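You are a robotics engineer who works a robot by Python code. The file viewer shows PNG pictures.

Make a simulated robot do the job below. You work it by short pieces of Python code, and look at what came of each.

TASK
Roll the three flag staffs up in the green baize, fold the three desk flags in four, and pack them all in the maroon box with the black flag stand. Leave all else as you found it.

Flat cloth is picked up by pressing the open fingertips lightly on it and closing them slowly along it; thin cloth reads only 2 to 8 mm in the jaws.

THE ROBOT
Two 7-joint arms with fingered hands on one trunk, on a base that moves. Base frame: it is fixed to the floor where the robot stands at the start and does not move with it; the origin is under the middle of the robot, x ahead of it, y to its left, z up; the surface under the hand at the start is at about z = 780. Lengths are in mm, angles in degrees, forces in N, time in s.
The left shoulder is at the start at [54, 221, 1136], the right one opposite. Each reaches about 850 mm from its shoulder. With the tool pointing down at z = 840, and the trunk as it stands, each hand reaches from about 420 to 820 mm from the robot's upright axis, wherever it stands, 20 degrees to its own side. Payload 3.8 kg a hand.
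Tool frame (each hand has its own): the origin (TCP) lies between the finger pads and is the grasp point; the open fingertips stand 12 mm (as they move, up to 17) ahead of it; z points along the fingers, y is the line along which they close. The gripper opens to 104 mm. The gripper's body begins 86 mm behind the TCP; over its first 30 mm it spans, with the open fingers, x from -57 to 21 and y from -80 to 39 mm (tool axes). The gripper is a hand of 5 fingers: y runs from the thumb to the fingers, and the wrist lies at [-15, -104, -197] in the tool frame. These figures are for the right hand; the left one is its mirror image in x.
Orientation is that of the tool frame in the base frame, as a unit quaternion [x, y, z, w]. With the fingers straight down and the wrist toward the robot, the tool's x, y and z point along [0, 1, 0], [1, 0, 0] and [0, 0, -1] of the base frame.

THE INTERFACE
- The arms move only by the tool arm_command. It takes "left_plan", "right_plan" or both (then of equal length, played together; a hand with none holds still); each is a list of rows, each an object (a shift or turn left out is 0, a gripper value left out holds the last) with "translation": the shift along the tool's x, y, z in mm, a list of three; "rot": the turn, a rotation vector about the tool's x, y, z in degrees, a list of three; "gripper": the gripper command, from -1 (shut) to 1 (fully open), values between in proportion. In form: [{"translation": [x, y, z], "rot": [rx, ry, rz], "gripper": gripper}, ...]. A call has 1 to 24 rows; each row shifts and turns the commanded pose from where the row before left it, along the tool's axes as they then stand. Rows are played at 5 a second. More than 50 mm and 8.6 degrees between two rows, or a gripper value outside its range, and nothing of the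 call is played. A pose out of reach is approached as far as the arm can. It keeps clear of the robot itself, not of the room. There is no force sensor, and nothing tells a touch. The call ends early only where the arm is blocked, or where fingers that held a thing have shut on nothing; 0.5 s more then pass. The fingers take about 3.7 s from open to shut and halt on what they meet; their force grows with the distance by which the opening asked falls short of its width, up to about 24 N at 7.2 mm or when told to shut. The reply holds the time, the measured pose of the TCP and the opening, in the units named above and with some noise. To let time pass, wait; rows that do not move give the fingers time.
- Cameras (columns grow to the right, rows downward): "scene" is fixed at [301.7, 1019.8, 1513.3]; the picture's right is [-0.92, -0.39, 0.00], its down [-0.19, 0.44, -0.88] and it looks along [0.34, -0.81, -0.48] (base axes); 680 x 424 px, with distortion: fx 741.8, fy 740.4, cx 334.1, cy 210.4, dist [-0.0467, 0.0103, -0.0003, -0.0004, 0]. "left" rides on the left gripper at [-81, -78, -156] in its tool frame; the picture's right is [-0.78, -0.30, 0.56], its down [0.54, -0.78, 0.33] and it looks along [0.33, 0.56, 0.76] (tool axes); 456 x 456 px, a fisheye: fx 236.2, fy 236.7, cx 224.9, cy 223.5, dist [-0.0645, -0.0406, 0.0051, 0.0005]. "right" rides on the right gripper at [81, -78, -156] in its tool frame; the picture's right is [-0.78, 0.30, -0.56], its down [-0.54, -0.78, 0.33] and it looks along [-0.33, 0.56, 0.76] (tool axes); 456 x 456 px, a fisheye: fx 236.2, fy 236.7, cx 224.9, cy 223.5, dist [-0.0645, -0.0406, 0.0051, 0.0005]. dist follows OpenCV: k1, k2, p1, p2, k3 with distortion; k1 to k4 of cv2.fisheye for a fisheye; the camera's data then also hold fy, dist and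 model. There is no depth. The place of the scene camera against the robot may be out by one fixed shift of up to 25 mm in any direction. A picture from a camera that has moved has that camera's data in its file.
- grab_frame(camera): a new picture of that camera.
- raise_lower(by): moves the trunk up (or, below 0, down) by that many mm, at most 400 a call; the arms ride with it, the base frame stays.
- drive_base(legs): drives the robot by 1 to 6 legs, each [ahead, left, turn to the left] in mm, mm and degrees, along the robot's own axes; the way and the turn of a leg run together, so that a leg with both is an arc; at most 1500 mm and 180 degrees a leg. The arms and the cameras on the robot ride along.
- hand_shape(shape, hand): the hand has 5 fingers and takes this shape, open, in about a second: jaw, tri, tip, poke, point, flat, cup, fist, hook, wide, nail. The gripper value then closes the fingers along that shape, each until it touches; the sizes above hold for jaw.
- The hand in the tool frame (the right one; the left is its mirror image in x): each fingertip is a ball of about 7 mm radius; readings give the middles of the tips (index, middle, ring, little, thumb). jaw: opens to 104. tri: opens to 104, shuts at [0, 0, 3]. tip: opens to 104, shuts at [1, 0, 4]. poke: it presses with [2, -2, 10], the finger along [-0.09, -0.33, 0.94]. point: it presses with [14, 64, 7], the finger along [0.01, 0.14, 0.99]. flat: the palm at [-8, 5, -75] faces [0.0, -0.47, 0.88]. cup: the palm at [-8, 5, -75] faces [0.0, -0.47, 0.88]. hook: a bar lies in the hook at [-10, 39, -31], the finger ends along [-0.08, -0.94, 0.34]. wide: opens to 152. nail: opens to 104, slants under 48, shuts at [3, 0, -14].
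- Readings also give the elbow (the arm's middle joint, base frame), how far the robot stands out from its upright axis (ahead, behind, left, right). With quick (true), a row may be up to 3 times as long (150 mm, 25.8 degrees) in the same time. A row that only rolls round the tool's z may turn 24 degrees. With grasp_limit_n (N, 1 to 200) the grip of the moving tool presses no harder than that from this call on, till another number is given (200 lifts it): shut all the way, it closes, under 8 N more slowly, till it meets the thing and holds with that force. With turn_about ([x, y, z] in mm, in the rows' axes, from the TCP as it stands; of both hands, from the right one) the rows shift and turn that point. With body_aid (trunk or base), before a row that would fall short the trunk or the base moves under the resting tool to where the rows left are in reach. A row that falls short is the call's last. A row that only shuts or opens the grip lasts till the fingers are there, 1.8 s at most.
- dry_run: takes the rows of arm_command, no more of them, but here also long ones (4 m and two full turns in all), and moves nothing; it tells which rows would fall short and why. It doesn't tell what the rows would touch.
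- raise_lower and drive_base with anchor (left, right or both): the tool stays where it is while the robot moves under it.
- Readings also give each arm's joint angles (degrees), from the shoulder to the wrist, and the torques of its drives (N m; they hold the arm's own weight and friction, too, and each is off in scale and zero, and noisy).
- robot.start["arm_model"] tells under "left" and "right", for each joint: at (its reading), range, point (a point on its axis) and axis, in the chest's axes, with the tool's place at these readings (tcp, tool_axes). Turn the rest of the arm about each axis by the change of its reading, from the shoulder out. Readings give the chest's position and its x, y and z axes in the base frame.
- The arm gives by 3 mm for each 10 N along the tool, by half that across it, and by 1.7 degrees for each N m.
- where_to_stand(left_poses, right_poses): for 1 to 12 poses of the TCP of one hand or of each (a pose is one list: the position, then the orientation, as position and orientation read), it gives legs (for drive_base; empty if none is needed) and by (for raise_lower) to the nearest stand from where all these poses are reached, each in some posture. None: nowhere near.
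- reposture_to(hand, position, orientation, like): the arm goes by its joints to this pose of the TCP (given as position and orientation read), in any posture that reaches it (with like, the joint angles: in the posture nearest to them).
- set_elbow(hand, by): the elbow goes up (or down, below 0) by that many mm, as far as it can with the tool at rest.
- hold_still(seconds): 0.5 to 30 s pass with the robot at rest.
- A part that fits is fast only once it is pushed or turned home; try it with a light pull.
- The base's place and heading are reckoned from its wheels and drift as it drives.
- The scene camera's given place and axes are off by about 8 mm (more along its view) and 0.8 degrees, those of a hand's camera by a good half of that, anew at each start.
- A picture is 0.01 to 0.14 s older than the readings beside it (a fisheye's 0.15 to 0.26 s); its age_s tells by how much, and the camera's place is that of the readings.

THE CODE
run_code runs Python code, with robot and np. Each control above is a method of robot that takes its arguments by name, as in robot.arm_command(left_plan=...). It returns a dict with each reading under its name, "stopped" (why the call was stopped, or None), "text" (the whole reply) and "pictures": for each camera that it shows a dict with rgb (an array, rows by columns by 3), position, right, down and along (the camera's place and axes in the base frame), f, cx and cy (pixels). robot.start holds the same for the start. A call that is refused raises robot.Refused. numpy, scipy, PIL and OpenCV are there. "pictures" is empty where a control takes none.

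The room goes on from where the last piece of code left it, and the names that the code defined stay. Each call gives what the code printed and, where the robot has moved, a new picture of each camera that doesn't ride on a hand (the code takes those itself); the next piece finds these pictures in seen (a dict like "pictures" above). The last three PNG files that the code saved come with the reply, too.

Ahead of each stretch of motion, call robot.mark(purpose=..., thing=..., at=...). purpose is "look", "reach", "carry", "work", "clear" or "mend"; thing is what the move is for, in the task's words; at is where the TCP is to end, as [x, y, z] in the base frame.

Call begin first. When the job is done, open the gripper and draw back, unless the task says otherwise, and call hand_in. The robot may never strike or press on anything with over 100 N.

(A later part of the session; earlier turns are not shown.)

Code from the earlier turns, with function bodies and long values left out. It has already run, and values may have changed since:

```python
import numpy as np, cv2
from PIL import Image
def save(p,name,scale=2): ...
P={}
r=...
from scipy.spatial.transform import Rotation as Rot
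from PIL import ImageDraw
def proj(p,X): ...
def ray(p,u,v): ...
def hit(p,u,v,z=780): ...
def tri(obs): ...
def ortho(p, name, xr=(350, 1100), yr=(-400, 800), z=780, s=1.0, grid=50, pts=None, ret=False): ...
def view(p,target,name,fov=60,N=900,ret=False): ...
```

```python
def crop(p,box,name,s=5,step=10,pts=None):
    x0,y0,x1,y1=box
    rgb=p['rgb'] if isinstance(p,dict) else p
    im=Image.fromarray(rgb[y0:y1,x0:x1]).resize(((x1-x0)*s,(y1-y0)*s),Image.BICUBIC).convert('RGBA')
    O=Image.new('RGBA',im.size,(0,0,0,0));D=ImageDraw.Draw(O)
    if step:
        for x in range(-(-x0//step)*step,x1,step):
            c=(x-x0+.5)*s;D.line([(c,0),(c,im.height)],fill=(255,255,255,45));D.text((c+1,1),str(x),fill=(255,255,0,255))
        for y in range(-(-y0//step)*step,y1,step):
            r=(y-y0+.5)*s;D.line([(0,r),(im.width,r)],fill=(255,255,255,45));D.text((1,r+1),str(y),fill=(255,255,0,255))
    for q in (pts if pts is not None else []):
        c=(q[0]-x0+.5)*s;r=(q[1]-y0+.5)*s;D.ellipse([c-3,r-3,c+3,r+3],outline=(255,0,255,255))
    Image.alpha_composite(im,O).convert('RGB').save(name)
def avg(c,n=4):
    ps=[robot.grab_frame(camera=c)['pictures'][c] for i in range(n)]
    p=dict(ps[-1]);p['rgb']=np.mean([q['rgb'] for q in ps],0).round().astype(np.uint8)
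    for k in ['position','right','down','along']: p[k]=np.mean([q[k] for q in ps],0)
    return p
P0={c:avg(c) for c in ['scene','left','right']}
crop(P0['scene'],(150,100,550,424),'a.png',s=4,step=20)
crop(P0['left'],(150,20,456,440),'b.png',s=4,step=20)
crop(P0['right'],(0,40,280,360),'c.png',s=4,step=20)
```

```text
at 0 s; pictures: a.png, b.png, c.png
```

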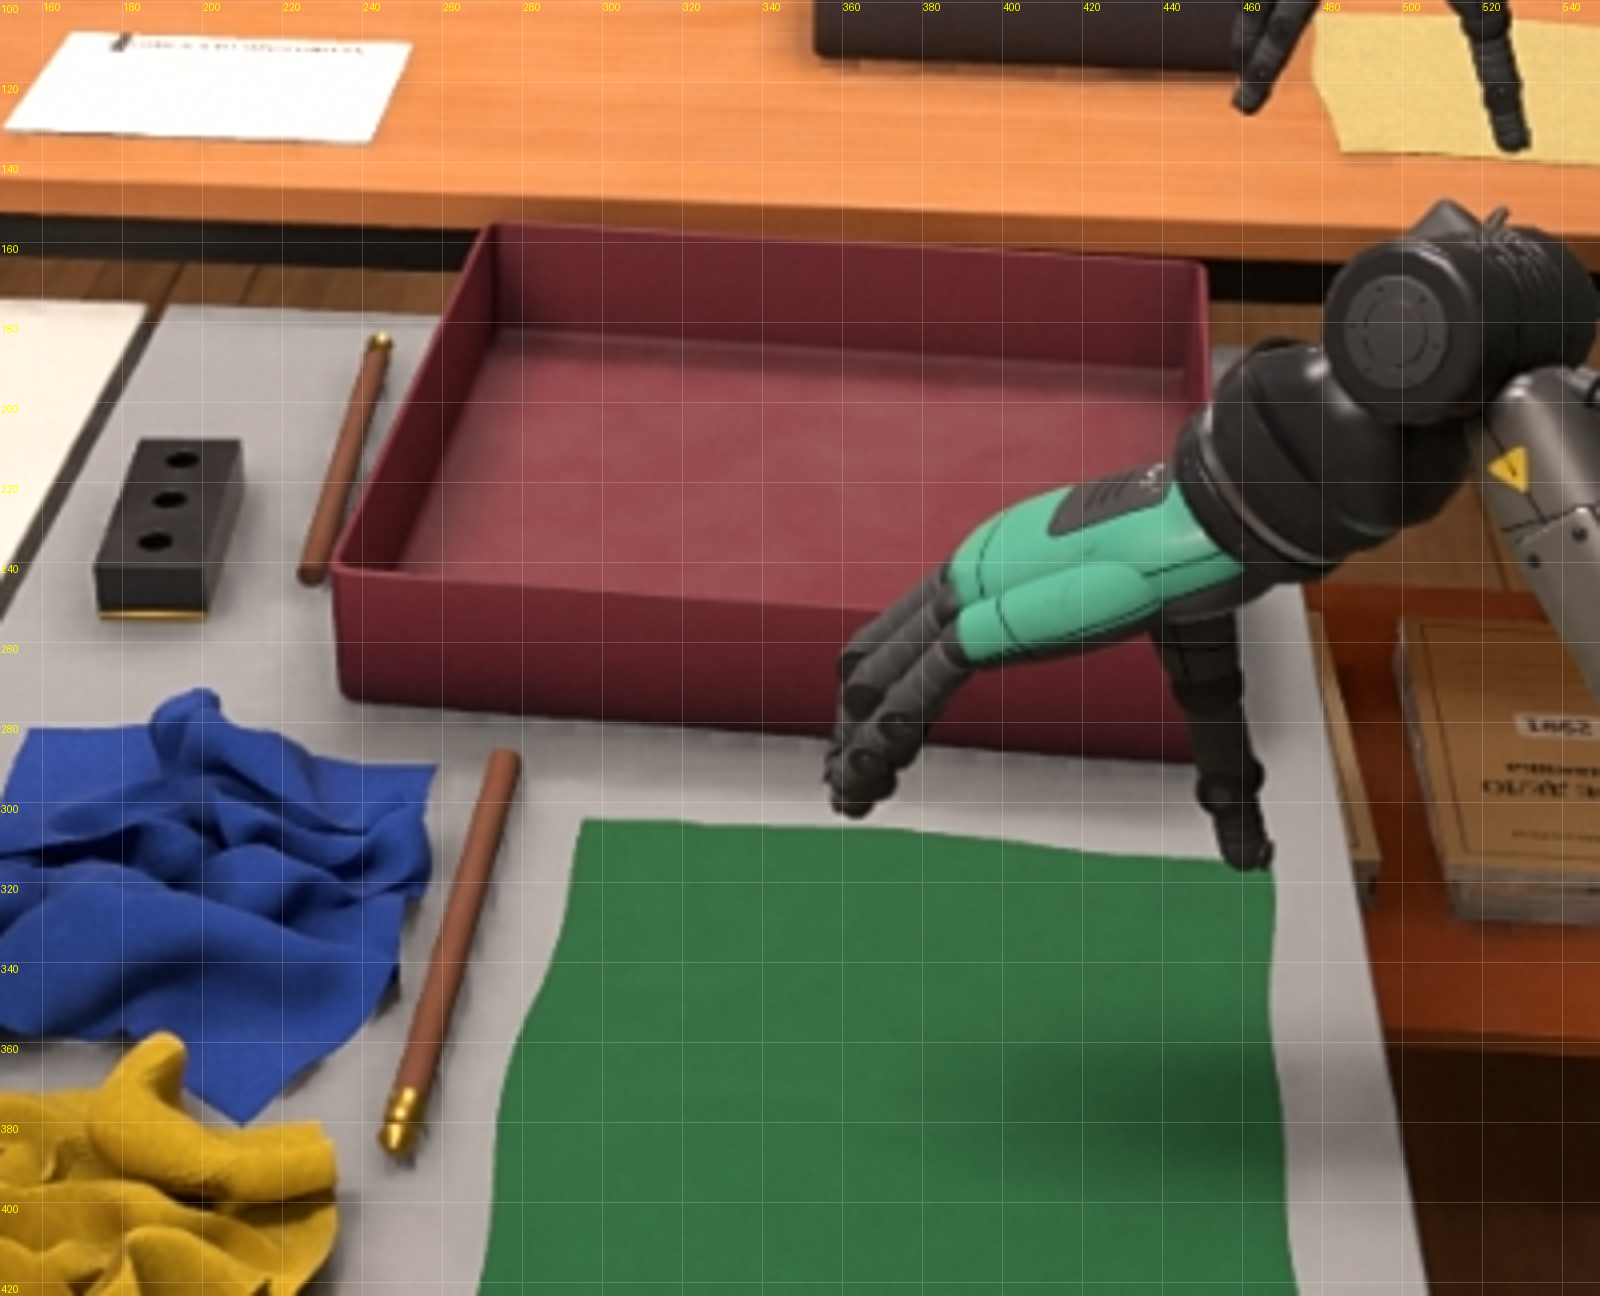

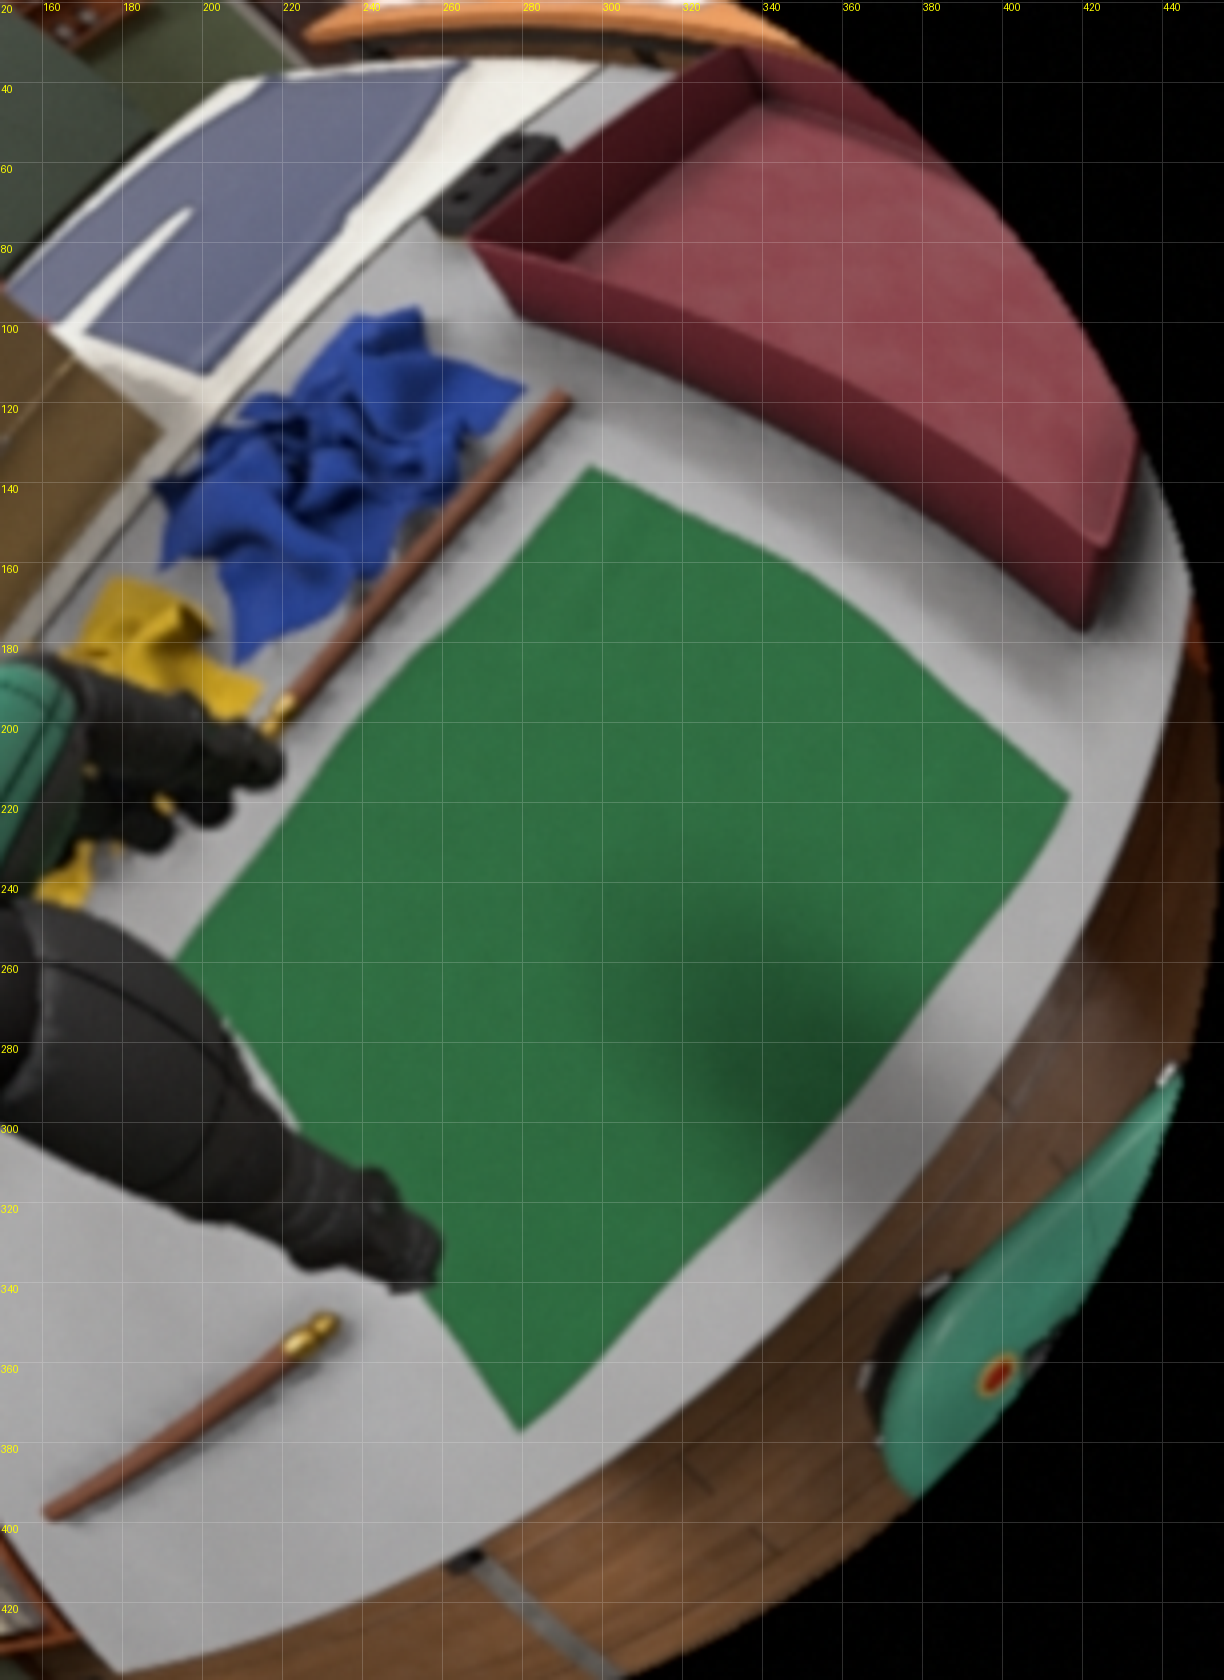

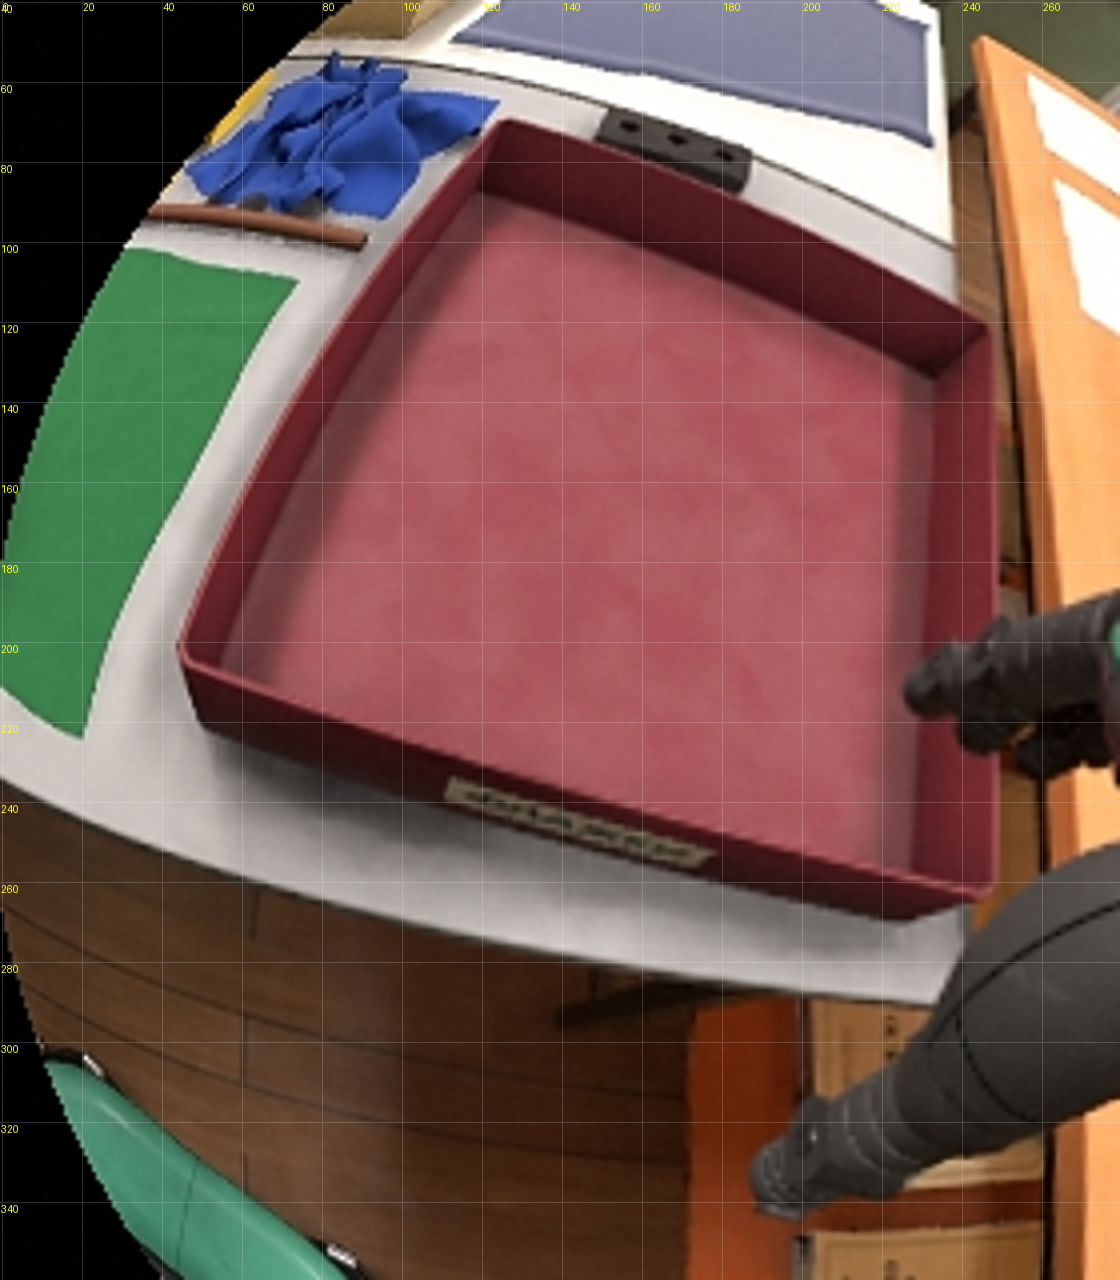

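```python
from scipy.optimize import least_squares
S0=robot.start
def pose(r,h): return np.array(r[h+'_position'],float),Rot.from_quat(r[h+'_orientation'])
def tips(r,h):
    p,R=pose(r,h); return p+R.apply(np.array(r[h+'_fingertips']))
def cc(o,d,s=4): return {k:(o[0]+v[0]/s-.5,o[1]+v[1]/s-.5) for k,v in d.items()}
OBS={'scene':cc((150,100),dict(bFR=(583,819),tFL=(336,566),tFR=(492,226),tNR=(1201,265),oFL=(345,698),h1=(155,542),h2=(170,499),h3=(182,460),sB=(506,762),uNR=(437,766),uNL=(243,1125),uFR=(29,729),Lth=(1244,849),Rth=(1510,137),Rin=(1248,98))),
'left':cc((150,20),dict(bFR=(591,464),bNR=(1071,795),tFL=(470,236),tNL=(1103,543),oNL=(1084,632),oFL=(520,315),tFR=(740,48),h1=(461,196),h2=(488,169),h3=(516,146),sB=(563,398),uNR=(527,388),uNL=(234,666),uFR=(356,314),Lth=(410,1260),Lin=(260,765))),
'right':cc((0,40),dict(bFR=(299,281),bNR=(82,739),tFL=(502,121),tNL=(181,655),tNR=(990,893),tFR=(990,326),oNL=(203,727),h1=(630,126),h2=(677,140),h3=(724,155),sB=(361,241),uNR=(386,217),uNL=(184,174),uFR=(499,101),Rth=(785,1182),Rin=(930,690)))}
FIX=dict(Lth=tips(S0,'left')[4],Lin=tips(S0,'left')[0],Rth=tips(S0,'right')[4],Rin=tips(S0,'right')[0])
def adj(p,d):
    # d: shift (3) and turn (3, deg) in the camera's own axes
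    q=dict(p);M=np.array([p['right'],p['down'],p['along']]).T
    U,_,Vt=np.linalg.svd(M);M=U@Vt
    q['position']=p['position']+M@np.array(d[:3]);M2=M@Rot.from_rotvec(np.radians(d[3:6])).as_matrix()
    q['right'],q['down'],q['along']=M2.T;return q
names=sorted({k for o in OBS.values() for k in o if k not in FIX})
X0=np.array([tri([(P0[c],*OBS[c][k]) for c in OBS if k in OBS[c]])[0] for k in names])
cams=['scene','left','right']
def res(x):
    o=[];X=dict(zip(names,x[18:-3].reshape(-1,3)));zt,zb,zh=x[-3:]
    for i,c in enumerate(cams):
        d=x[6*i:6*i+6];q=adj(P0[c],d)
        o+=list(d[:3]/(18 if c=='scene' else 4))+list(d[3:]/(.6 if c=='scene' else .5))
        for k,uv in OBS[c].items():
            o+=list((proj(q,FIX[k] if k in FIX else X[k])-uv)/(2 if k in FIX else .7))
    for k in names:
        if k[0] in 'bo':o.append((X[k][2]-zt-(1 if k[0]=='b' else 0))/1.)
        if k[0]=='t':o.append((X[k][2]-zb)/.7)
        if k[0]=='h':o.append((X[k][2]-zh)/.7)
    o.append((zt-780)/4)
    return np.array(o)
sol=least_squares(res,np.r_[np.zeros(18),X0.ravel(),780,855,810],loss='soft_l1')
print(sol.cost,sol.x[:18].reshape(3,6).round(2),sol.x[-3:])
CAL={c:sol.x[6*i:6*i+6] for i,c in enumerate(cams)}
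LM=dict(zip(names,sol.x[18:-3].reshape(-1,3)))
for k in names: print(k,LM[k].round(1))
PA={c:adj(P0[c],CAL[c]) for c in cams}
for c in cams: print(c,{k:(proj(PA[c],FIX[k] if k in FIX else LM[k])-uv).round(1).tolist() for k,uv in OBS[c].items()})
for X,Y in [(0,779),(700,892),(936,1004)]: print(hit(PA['right'],X/4-.5,40+Y/4-.5,sol.x[-3]).round(1))
for X,Y in [(120,1673),(520,1518),(900,1207),(1150,780)]: print(hit(PA['left'],150+X/4-.5,20+Y/4-.5,sol.x[-3]).round(1))
```

```text
11.06012967857722 [[ -0.52  10.19 -19.32  -0.43  -0.22  -0.48]
 [ -1.88   0.21  -2.83   0.22   0.72  -0.07]
 [  3.07  -2.35   1.33  -0.59  -0.02   0.97]] [782.64411218 852.03211341 814.26709743]
bFR [741.4 152.7 783.5]
bNR [473.7  66.7 783.5]
h1 [994.3  78.  814.2]
h2 [1009.    43.2  814.4]
h3 [1024.2    8.7  814.3]
oFL [876.  115.3 783. ]
oNL [519.5   9.  782.8]
sB [783.6 139.7 791.6]
tFL [873.6 117.  852.1]
tFR [ 972.5 -216.4  852. ]
tNL [518.6  11.  851.9]
tNR [ 617.4 -321.9  852.1]
uFR [986.8 192.7 784.4]
uNL [772.7 367.3 782. ]
uNR [812.6 148.2 786.9]
scene {'bFR': [0.0, -0.2], 'tFL': [0.2, 0.3], 'tFR': [0.1, 0.0], 'tNR': [-0.2, 0.1], 'oFL': [-0.3, 0.1], 'h1': [0.1, -0.2], 'h2': [-0.1, 0.1], 'h3': [0.0, 0.0], 'sB': [-0.1, -0.2], 'uNR': [-0.4, -0.2], 'uNL': [0.1, 0.2], 'uFR': [0.1, 0.1], 'Lth': [0.2, -0.3], 'Rth': [1.0, -1.0], 'Rin': [1.2, -0.0]}
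left {'bFR': [-0.2, 0.1], 'bNR': [0.2, -0.0], 'tFL': [-0.1, 0.3], 'tNL': [0.1, -0.2], 'oNL': [0.4, 0.6], 'oFL': [0.5, 0.1], 'tFR': [-0.3, -0.4], 'h1': [-0.1, 0.1], 'h2': [0.3, 0.1], 'h3': [-0.1, -0.1], 'sB': [-0.0, 0.1], 'uNR': [0.1, -0.3], 'uNL': [0.1, -0.1], 'uFR': [-0.3, -0.3], 'Lth': [-1.0, -1.2], 'Lin': [0.1, 0.8]}
right {'bFR': [-0.0, 0.1], 'bNR': [-0.1, -0.1], 'tFL': [0.9, -0.2], 'tNL': [-0.2, 0.0], 'tNR': [-0.0, 0.2], 'tFR': [-0.1, 0.3], 'oNL': [0.5, -0.4], 'h1': [0.0, -0.1], 'h2': [0.1, -0.1], 'h3': [0.0, -0.0], 'sB': [-0.1, 0.2], 'uNR': [-1.1, 0.6], 'uNL': [-0.1, -0.5], 'uFR': [0.0, 0.3], 'Rth': [0.8, 0.2], 'Rin': [-0.2, -0.7]}
[422.9 109.5 782.6]
[ 580.7 -222.4  782.6]
[ 587.5 -354.2  782.6]
[230.8 659.4 782.6]
[329.1 380.3 782.6]
[387.1 205.4 782.6]
[451.7  22.5 782.6]
at 0 s; pictures: none, as the robot has not moved
```

```python
TH=19.1;ZT=782.
RT=Rot.from_euler('z',TH,degrees=True)
def T2B(X): return RT.apply(np.asarray(X,float).reshape(-1,3)).reshape(np.shape(X))
def B2T(X): return RT.inv().apply(np.asarray(X,float).reshape(-1,3)).reshape(np.shape(X))
def toT(p):
    q=dict(p)
    for k in ['position','right','down','along']: q[k]=B2T(p[k])
    return q
def cam(c,n=3): return toT(adj(avg(c,n),CAL[c]))
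PT={c:toT(PA[c]) for c in cams}
for k in names: print(k,B2T(LM[k]).round(1))
ortho(PT['scene'],'a.png',xr=(400,1100),yr=(-600,300),z=ZT+7,s=1.6)
ortho(PT['left'],'b.png',xr=(400,1100),yr=(-300,600),z=ZT+7,s=1.6)
AM=robot.start['arm_model']
def fk(h,q,full=False):
    m=AM[h];R=np.eye(3);t=np.zeros(3);pts=[];axs=[]
    for i in range(7):
        a=np.array(m['axis'][i]);a=a/np.linalg.norm(a);p=np.array(m['point'][i])
        pts.append(R@p+t);axs.append(R@a)
        Ri=Rot.from_rotvec(a*np.radians(q[i]-m['at'][i])).as_matrix()
        t=R@(p-Ri@p)+t;R=R@Ri
    A=Rot.from_matrix(np.array(m['tool_axes']).T).as_matrix()
    if full: return R@np.array(m['tcp'])+t,R@A,np.array(pts),np.array(axs)
    return R@np.array(m['tcp'])+t,R@A
print(fk('left',S0['left_joint angles']))
def Q(yaw=0,pitch=0,roll=0):
    # tool orientation in the table frame. yaw about z; pitch>0: fingers point ahead (wrist lower); roll about the closing line
    R0=Rot.from_matrix(np.array([[0,1,0],[1,0,0],[0,0,-1.]]).T)
    return Rot.from_euler('z',yaw,degrees=True)*R0*Rot.from_euler('x',-pitch,degrees=True)*Rot.from_euler('y',roll,degrees=True)
print(Q(0,20).apply([0,0,1]))
def PB(p,R): return list(T2B(p).round(1))+list((RT*R).as_quat().round(4))
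r=robot.where_to_stand(right_poses=[PB([905,-390,790],Q(0,-10)),PB([905,-390,900],Q(0,0))],left_poses=[PB([790,-10,790],Q())]);print(r['text'])
r=robot.where_to_stand(right_poses=[PB([975,-290,800],Q(0,0))]);print(r['text'])
```

```text
bFR [750.5 -98.3 783.5]
bNR [469.4 -91.9 783.5]
h1 [ 965.1 -251.6  814.2]
h2 [ 967.6 -289.3  814.4]
h3 [ 970.6 -326.9  814.3]
oFL [ 865.5 -177.7  783. ]
oNL [ 493.8 -161.5  782.8]
sB [ 786.2 -124.4  791.6]
tFL [ 863.8 -175.3  852.1]
tFR [ 848.1 -522.7  852. ]
tNL [ 493.6 -159.3  851.9]
tNR [ 478.1 -506.2  852.1]
uFR [ 995.6 -140.8  784.4]
uNL [850.3  94.2 782. ]
uNR [ 816.3 -125.9  786.9]
(array([ 505.45593191,  298.67714419, -104.54838827]), array([[-0.00608591,  0.98793684,  0.15473772],
       [ 0.99997921,  0.00634236, -0.00116369],
       [-0.00213106,  0.15472742, -0.9879549 ]]))
[ 0.34202014  0.         -0.93969262]
legs: [[300.0, 0.0, 0.0], [0.0, 0.0, 15.0]]
by: -100.0
legs: [[300.0, 75.0, 0.0], [0.0, 0.0, 15.0]]
by: -100.0
at 0 s; pictures: scene, a.png, b.png
```

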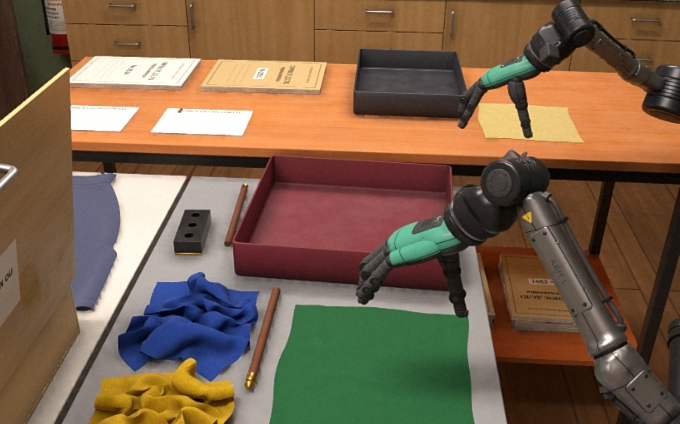

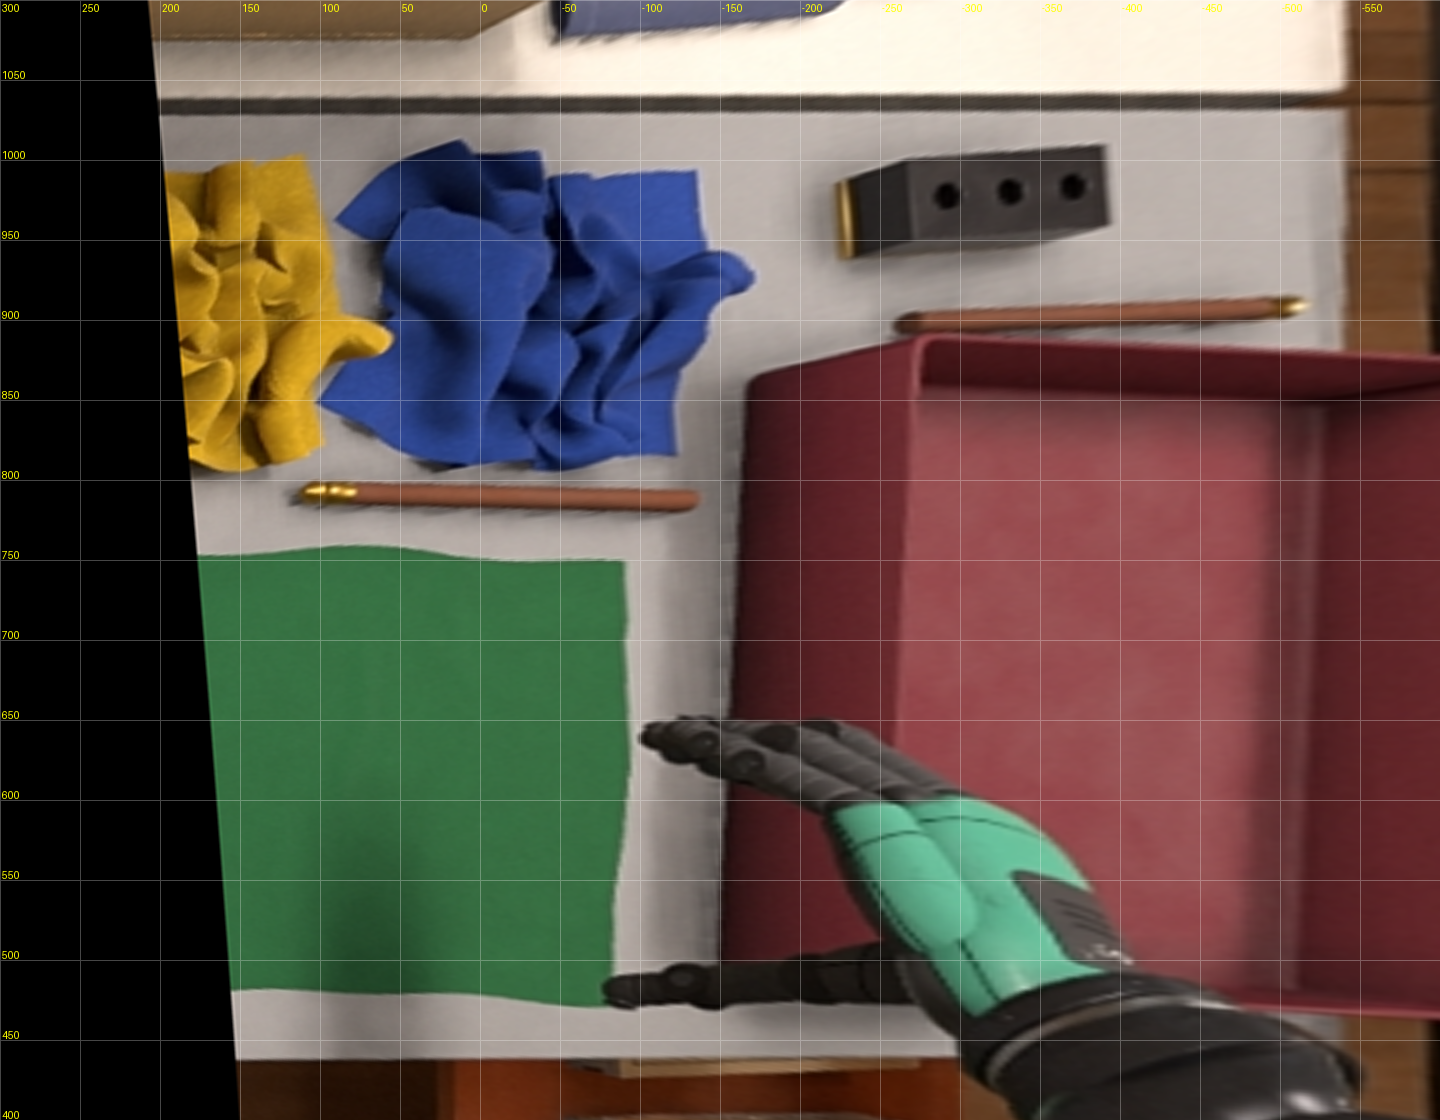

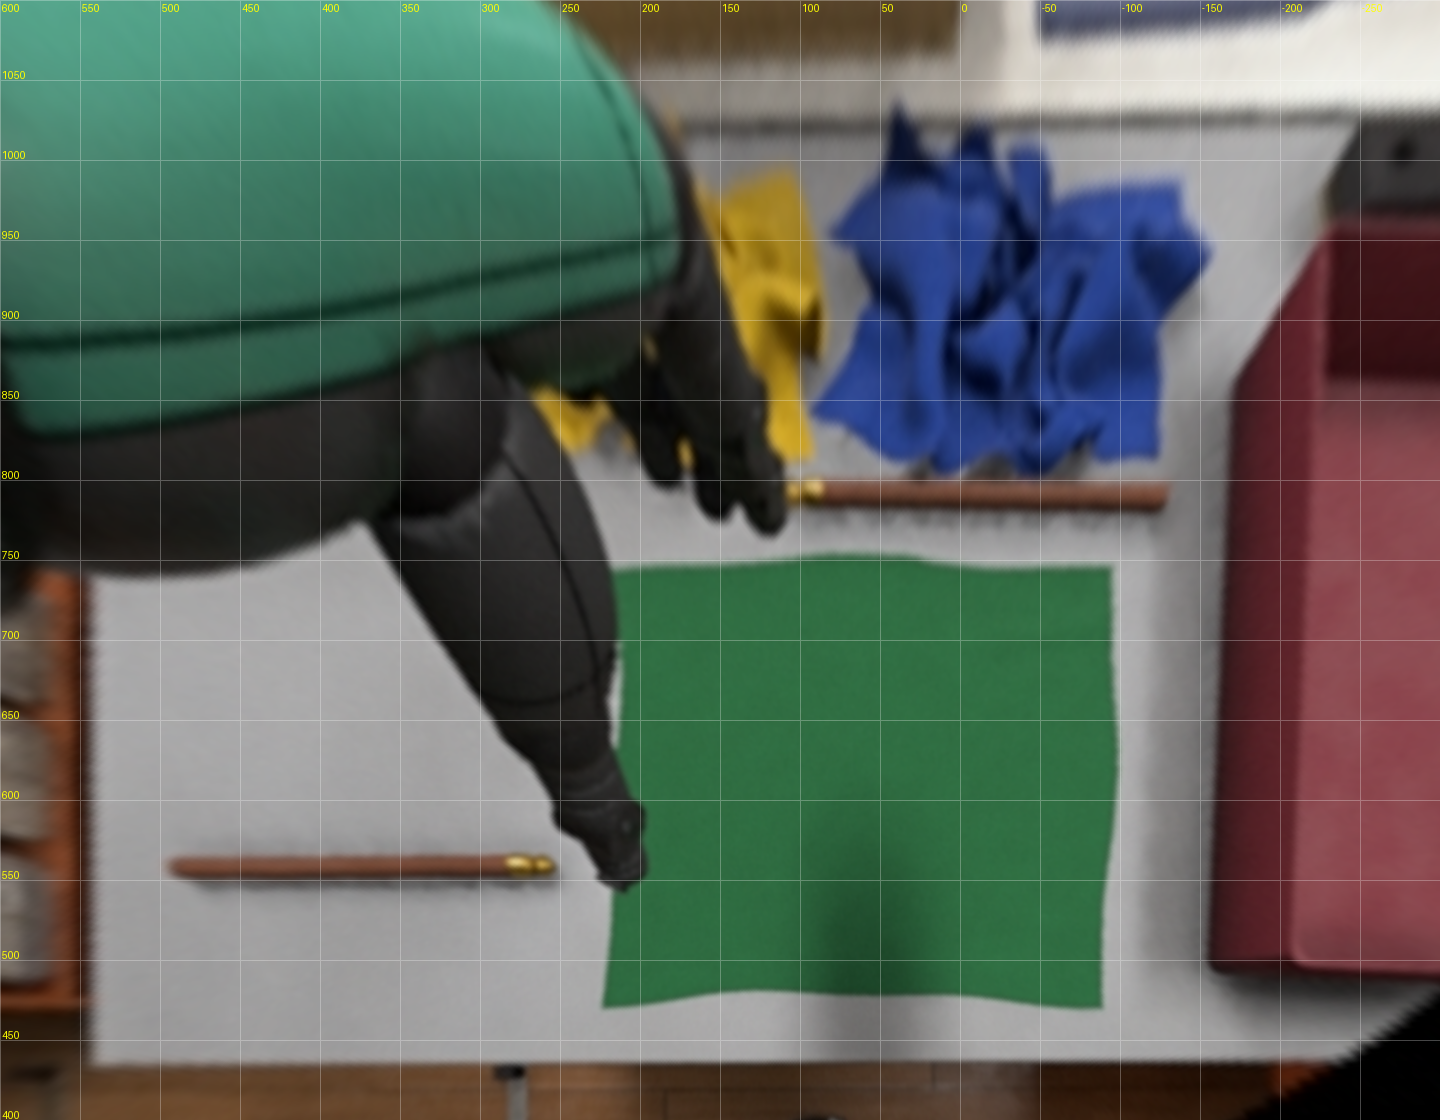

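```python
ortho(PT['right'],'a.png',xr=(-200,900),yr=(-1200,400),z=0,s=.8,grid=100)
ortho(PT['left'],'b.png',xr=(-200,900),yr=(-500,1100),z=0,s=.8,grid=100)
crop(P0['scene'],(440,160,680,424),'c.png',s=4,step=20)
```

```text
at 0 s; pictures: a.png, b.png, c.png
```

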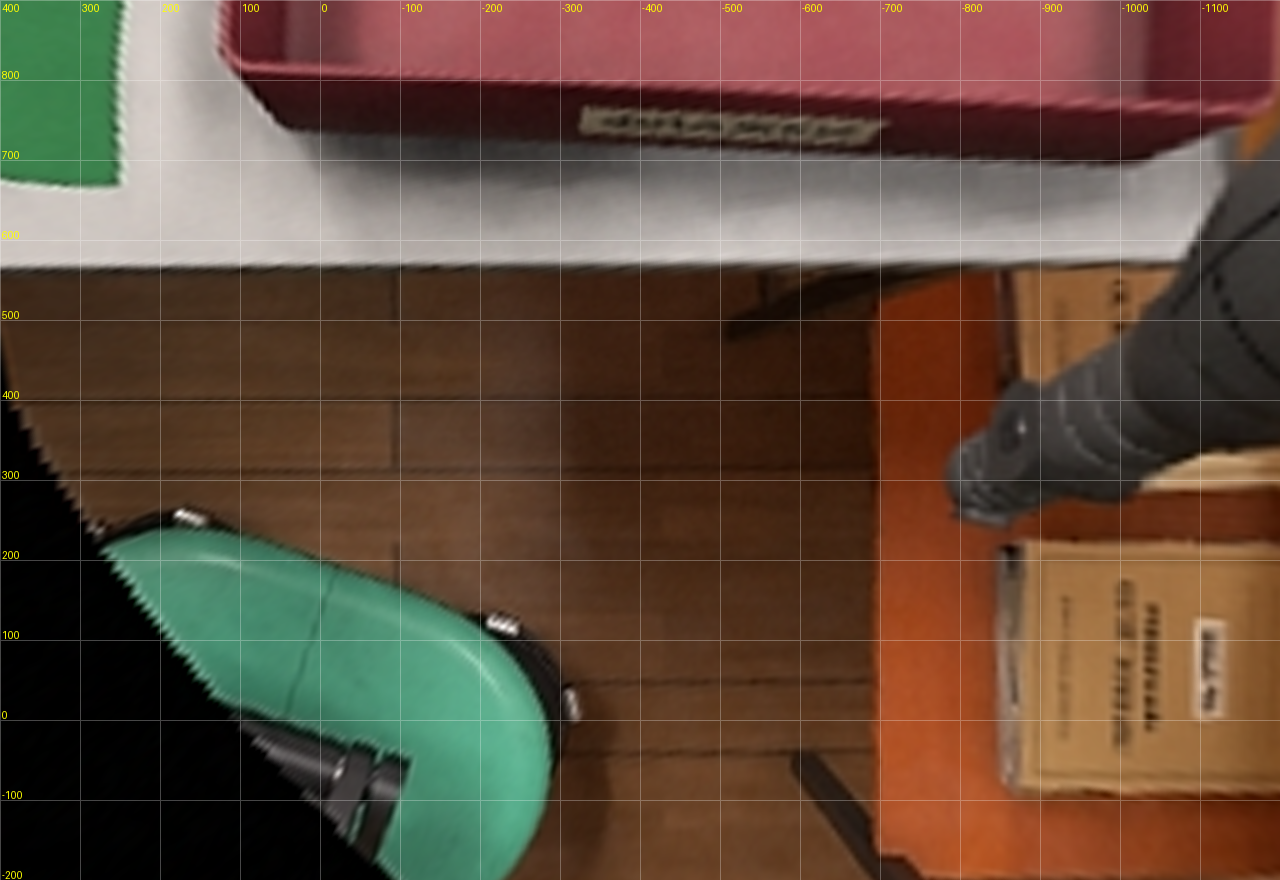

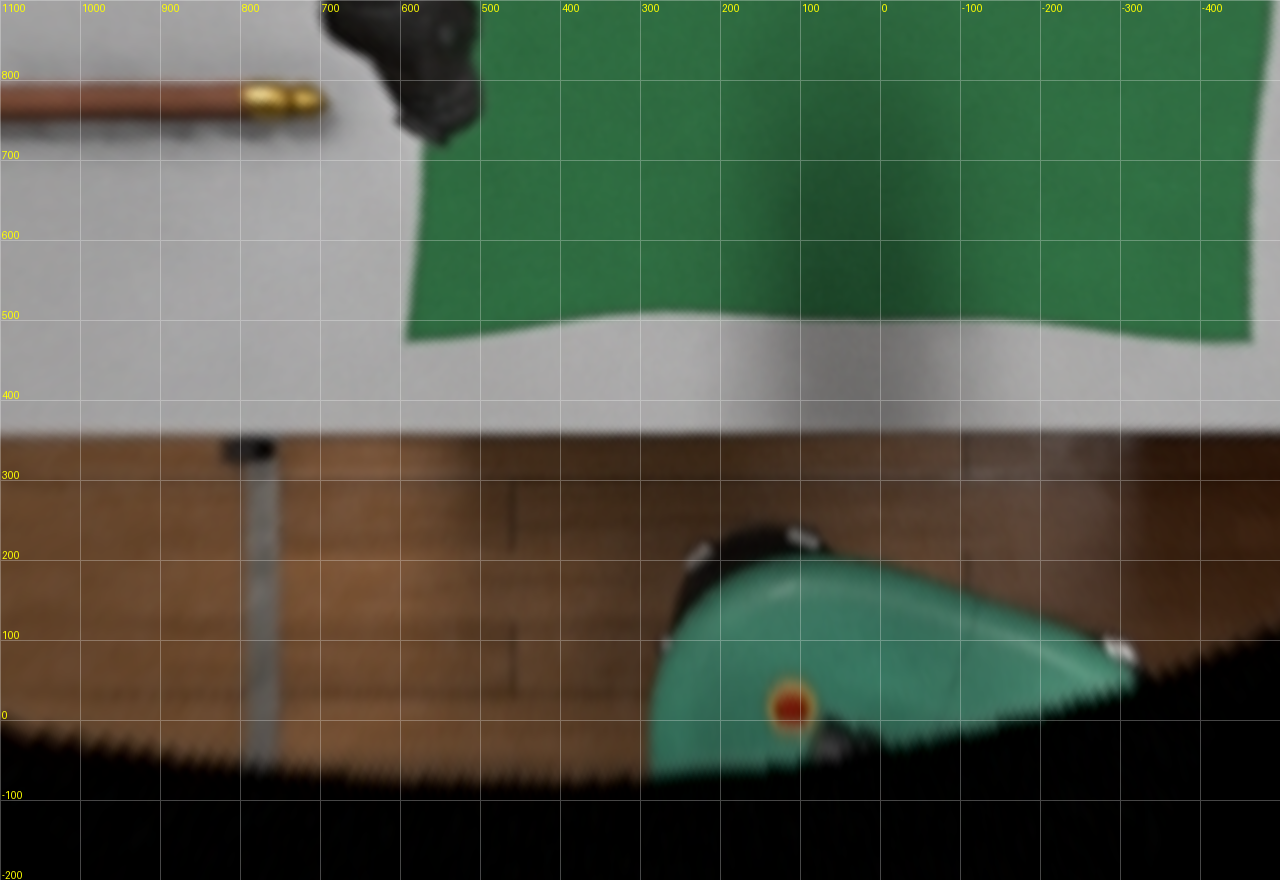

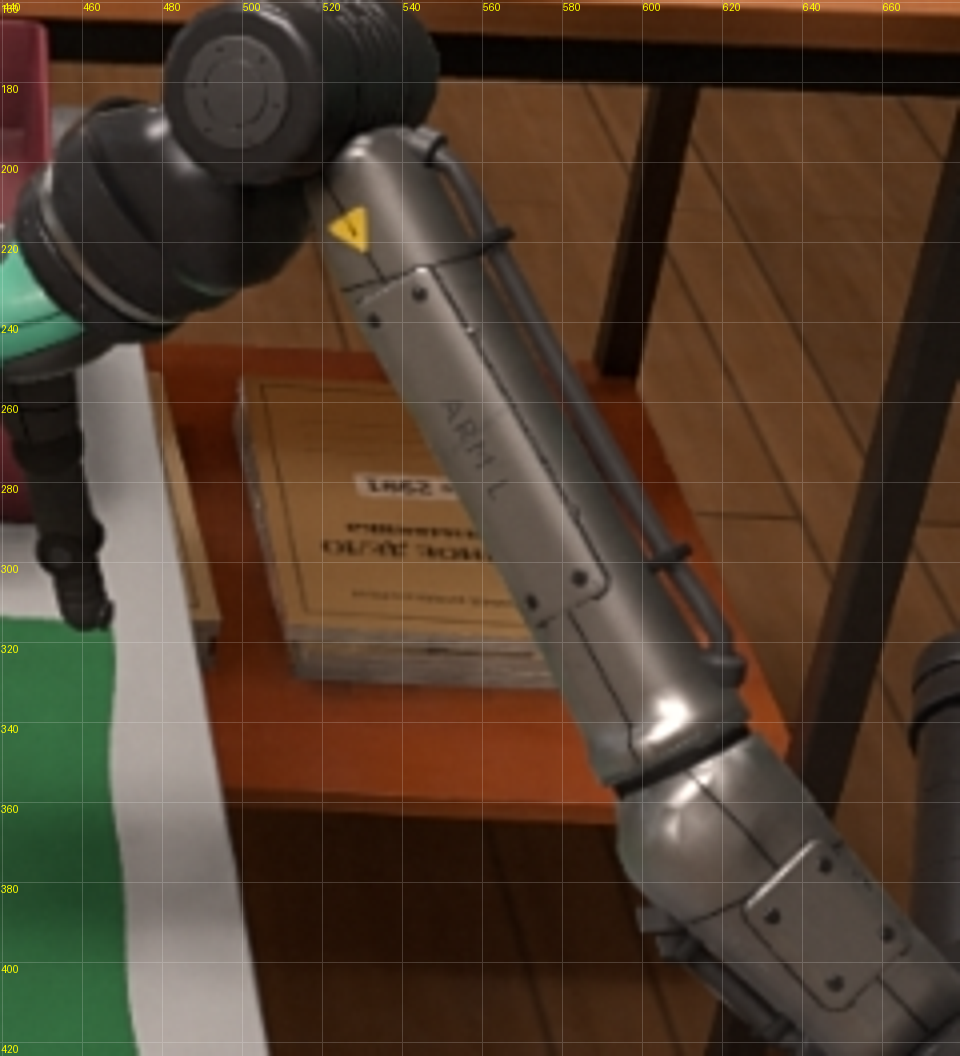

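```python
ST={'r':robot.start}
DR=np.zeros(3)  # odometry drift: true = told shifted (u,v) and turned (deg) about the base
def base():
    x,y,h=ST['r']['robot x, y, heading'];p=B2T([x,y,0]);return np.array([p[0],p[1],h-TH])
def meas(h,r=None):
    p,R=pose(r or ST['r'],h);return B2T(p),RT.inv()*R
CMD={}
def sync():
    for h in ['left','right']: CMD[h]=list(meas(h))
def ypr(R):
    M=(R*Q().inv());a=M.as_euler('ZYX',degrees=True);return np.array([a[0],-a[1],a[2]]).round(1)
def show(r=None,hs=('left','right')):
    r=r or ST['r']
    print('t',r['time_s'],'stopped',r['stopped'],'base',base().round(1),'chest',B2T(r['chest position']).round(0),'bow',round(np.degrees(np.arcsin(r['chest axes'][2][0])),1))
    for h in hs:
        p,R=meas(h,r);print(h,p.round(1),ypr(R),'err',(p-CMD[h][0]).round(1),'w',r[h+'_width'],'q',np.round(r[h+'_joint angles']).astype(int).tolist(),'elb',B2T(r[h+'_elbow']).round(0))
        print('   tips',r[h+'_fingertips'],'tq',r[h+'_joint torques'])
def mark(purpose,thing,at): robot.mark(purpose=purpose,thing=thing,at=[float(x) for x in T2B(at).round(0)])
def leg(u,v,hd=0):
    b=base();d=Rot.from_euler('z',-b[2],degrees=True).apply([u-b[0],v-b[1],0])[:2];t=np.radians(hd-b[2])
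    V=np.eye(2) if abs(t)<1e-4 else np.array([[np.sin(t),-(1-np.cos(t))],[1-np.cos(t),np.sin(t)]])/t
    a=np.linalg.solve(V,d);return [float(a[0]),float(a[1]),float(hd-b[2])]
def drive(u,v,hd=0,**k):
    r=robot.drive_base(legs=[leg(u,v,hd)],**k);ST['r']=r;sync();show();return r
sync()
mark('reach','flag staffs',[712,-322,1004])
r=drive(195,-120,0);print(r['text'])
L=cam('left');Rr=cam('right')
ortho(L,'a.png',xr=(400,1100),yr=(-300,600),z=ZT+7,s=1.6)
ortho(Rr,'b.png',xr=(400,1100),yr=(-600,300),z=ZT+7,s=1.6)
save(L,'c.png')
```

```text
t 2.5 stopped None base [ 198.4 -124.6    0.4] chest [ 211. -124. 1142.] bow 8.2
left [694.2 176.6 961.4] [ 0.6  0.1 -0.1] err [0. 0. 0.] w 103.7 q [31, 47, -3, 122, 44, -96, 25] elb [355. 309. 961.]
   tips [[-6.5, 57.7, 3.2], [11.3, 59.4, 3.7], [28.0, 60.2, 0.1], [43.5, 57.1, -19.2], [0.0, -58.9, 1.7]] tq [9.08, 7.43, 5.88, 3.67, -0.38, 0.73, -0.21]
right [ 709.4 -323.8 1005.4] [0.5 0.2 0.1] err [0. 0. 0.] w 103.7 q [61, 51, -35, 121, 51, -97, 46] elb [ 424. -560. 1035.]
   tips [[6.7, 57.4, 3.5], [-10.6, 59.3, 4.0], [-27.8, 57.9, -0.4], [-43.1, 57.1, -18.9], [0.4, -58.7, 2.8]] tq [11.19, 3.99, 6.83, 1.06, -0.59, 0.66, -0.07]
time_s: 2.5
left_position: [598.2, 394.0, 961.4]
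left_orientation: [0.576, 0.818, 0.0, 0.001]
left_width: 103.7
left_shape: jaw
left_fingertips: [[-6.5, 57.7, 3.2], [11.3, 59.4, 3.7], [28.0, 60.2, 0.1], [43.5, 57.1, -19.2], [0.0, -58.9, 1.7]]
left_joint angles: [31.2, 46.6, -2.9, 122.2, 43.7, -96.5, 25.1]
left_joint torques: [9.08, 7.43, 5.88, 3.67, -0.38, 0.73, -0.21]
left_elbow: [234.0, 408.1, 960.8]
right_position: [776.3, -73.8, 1005.4]
right_orientation: [0.576, 0.817, 0.002, 0.0]
right_width: 103.7
right_shape: jaw
right_fingertips: [[6.7, 57.4, 3.5], [-10.6, 59.3, 4.0], [-27.8, 57.9, -0.4], [-43.1, 57.1, -18.9], [0.4, -58.7, 2.8]]
right_joint angles: [61.3, 50.7, -35.1, 120.7, 50.6, -97.2, 45.5]
right_joint torques: [11.19, 3.99, 6.83, 1.06, -0.59, 0.66, -0.07]
right_elbow: [584.0, -390.1, 1034.9]
trunk travel left (down, up): [-215.0, 241.0]
robot x, y, heading: [228.2, -52.8, 19.5]
stands out: [590.0, 360.0, 510.0, 520.0]
chest position: [239.7, -48.0, 1142.5]
chest axes: [[0.933, 0.3264, -0.1517], [-0.3302, 0.9439, -0.0003], [0.1431, 0.0503, 0.9884]]
at 2 s; pictures: scene, a.png, b.png, c.png
```

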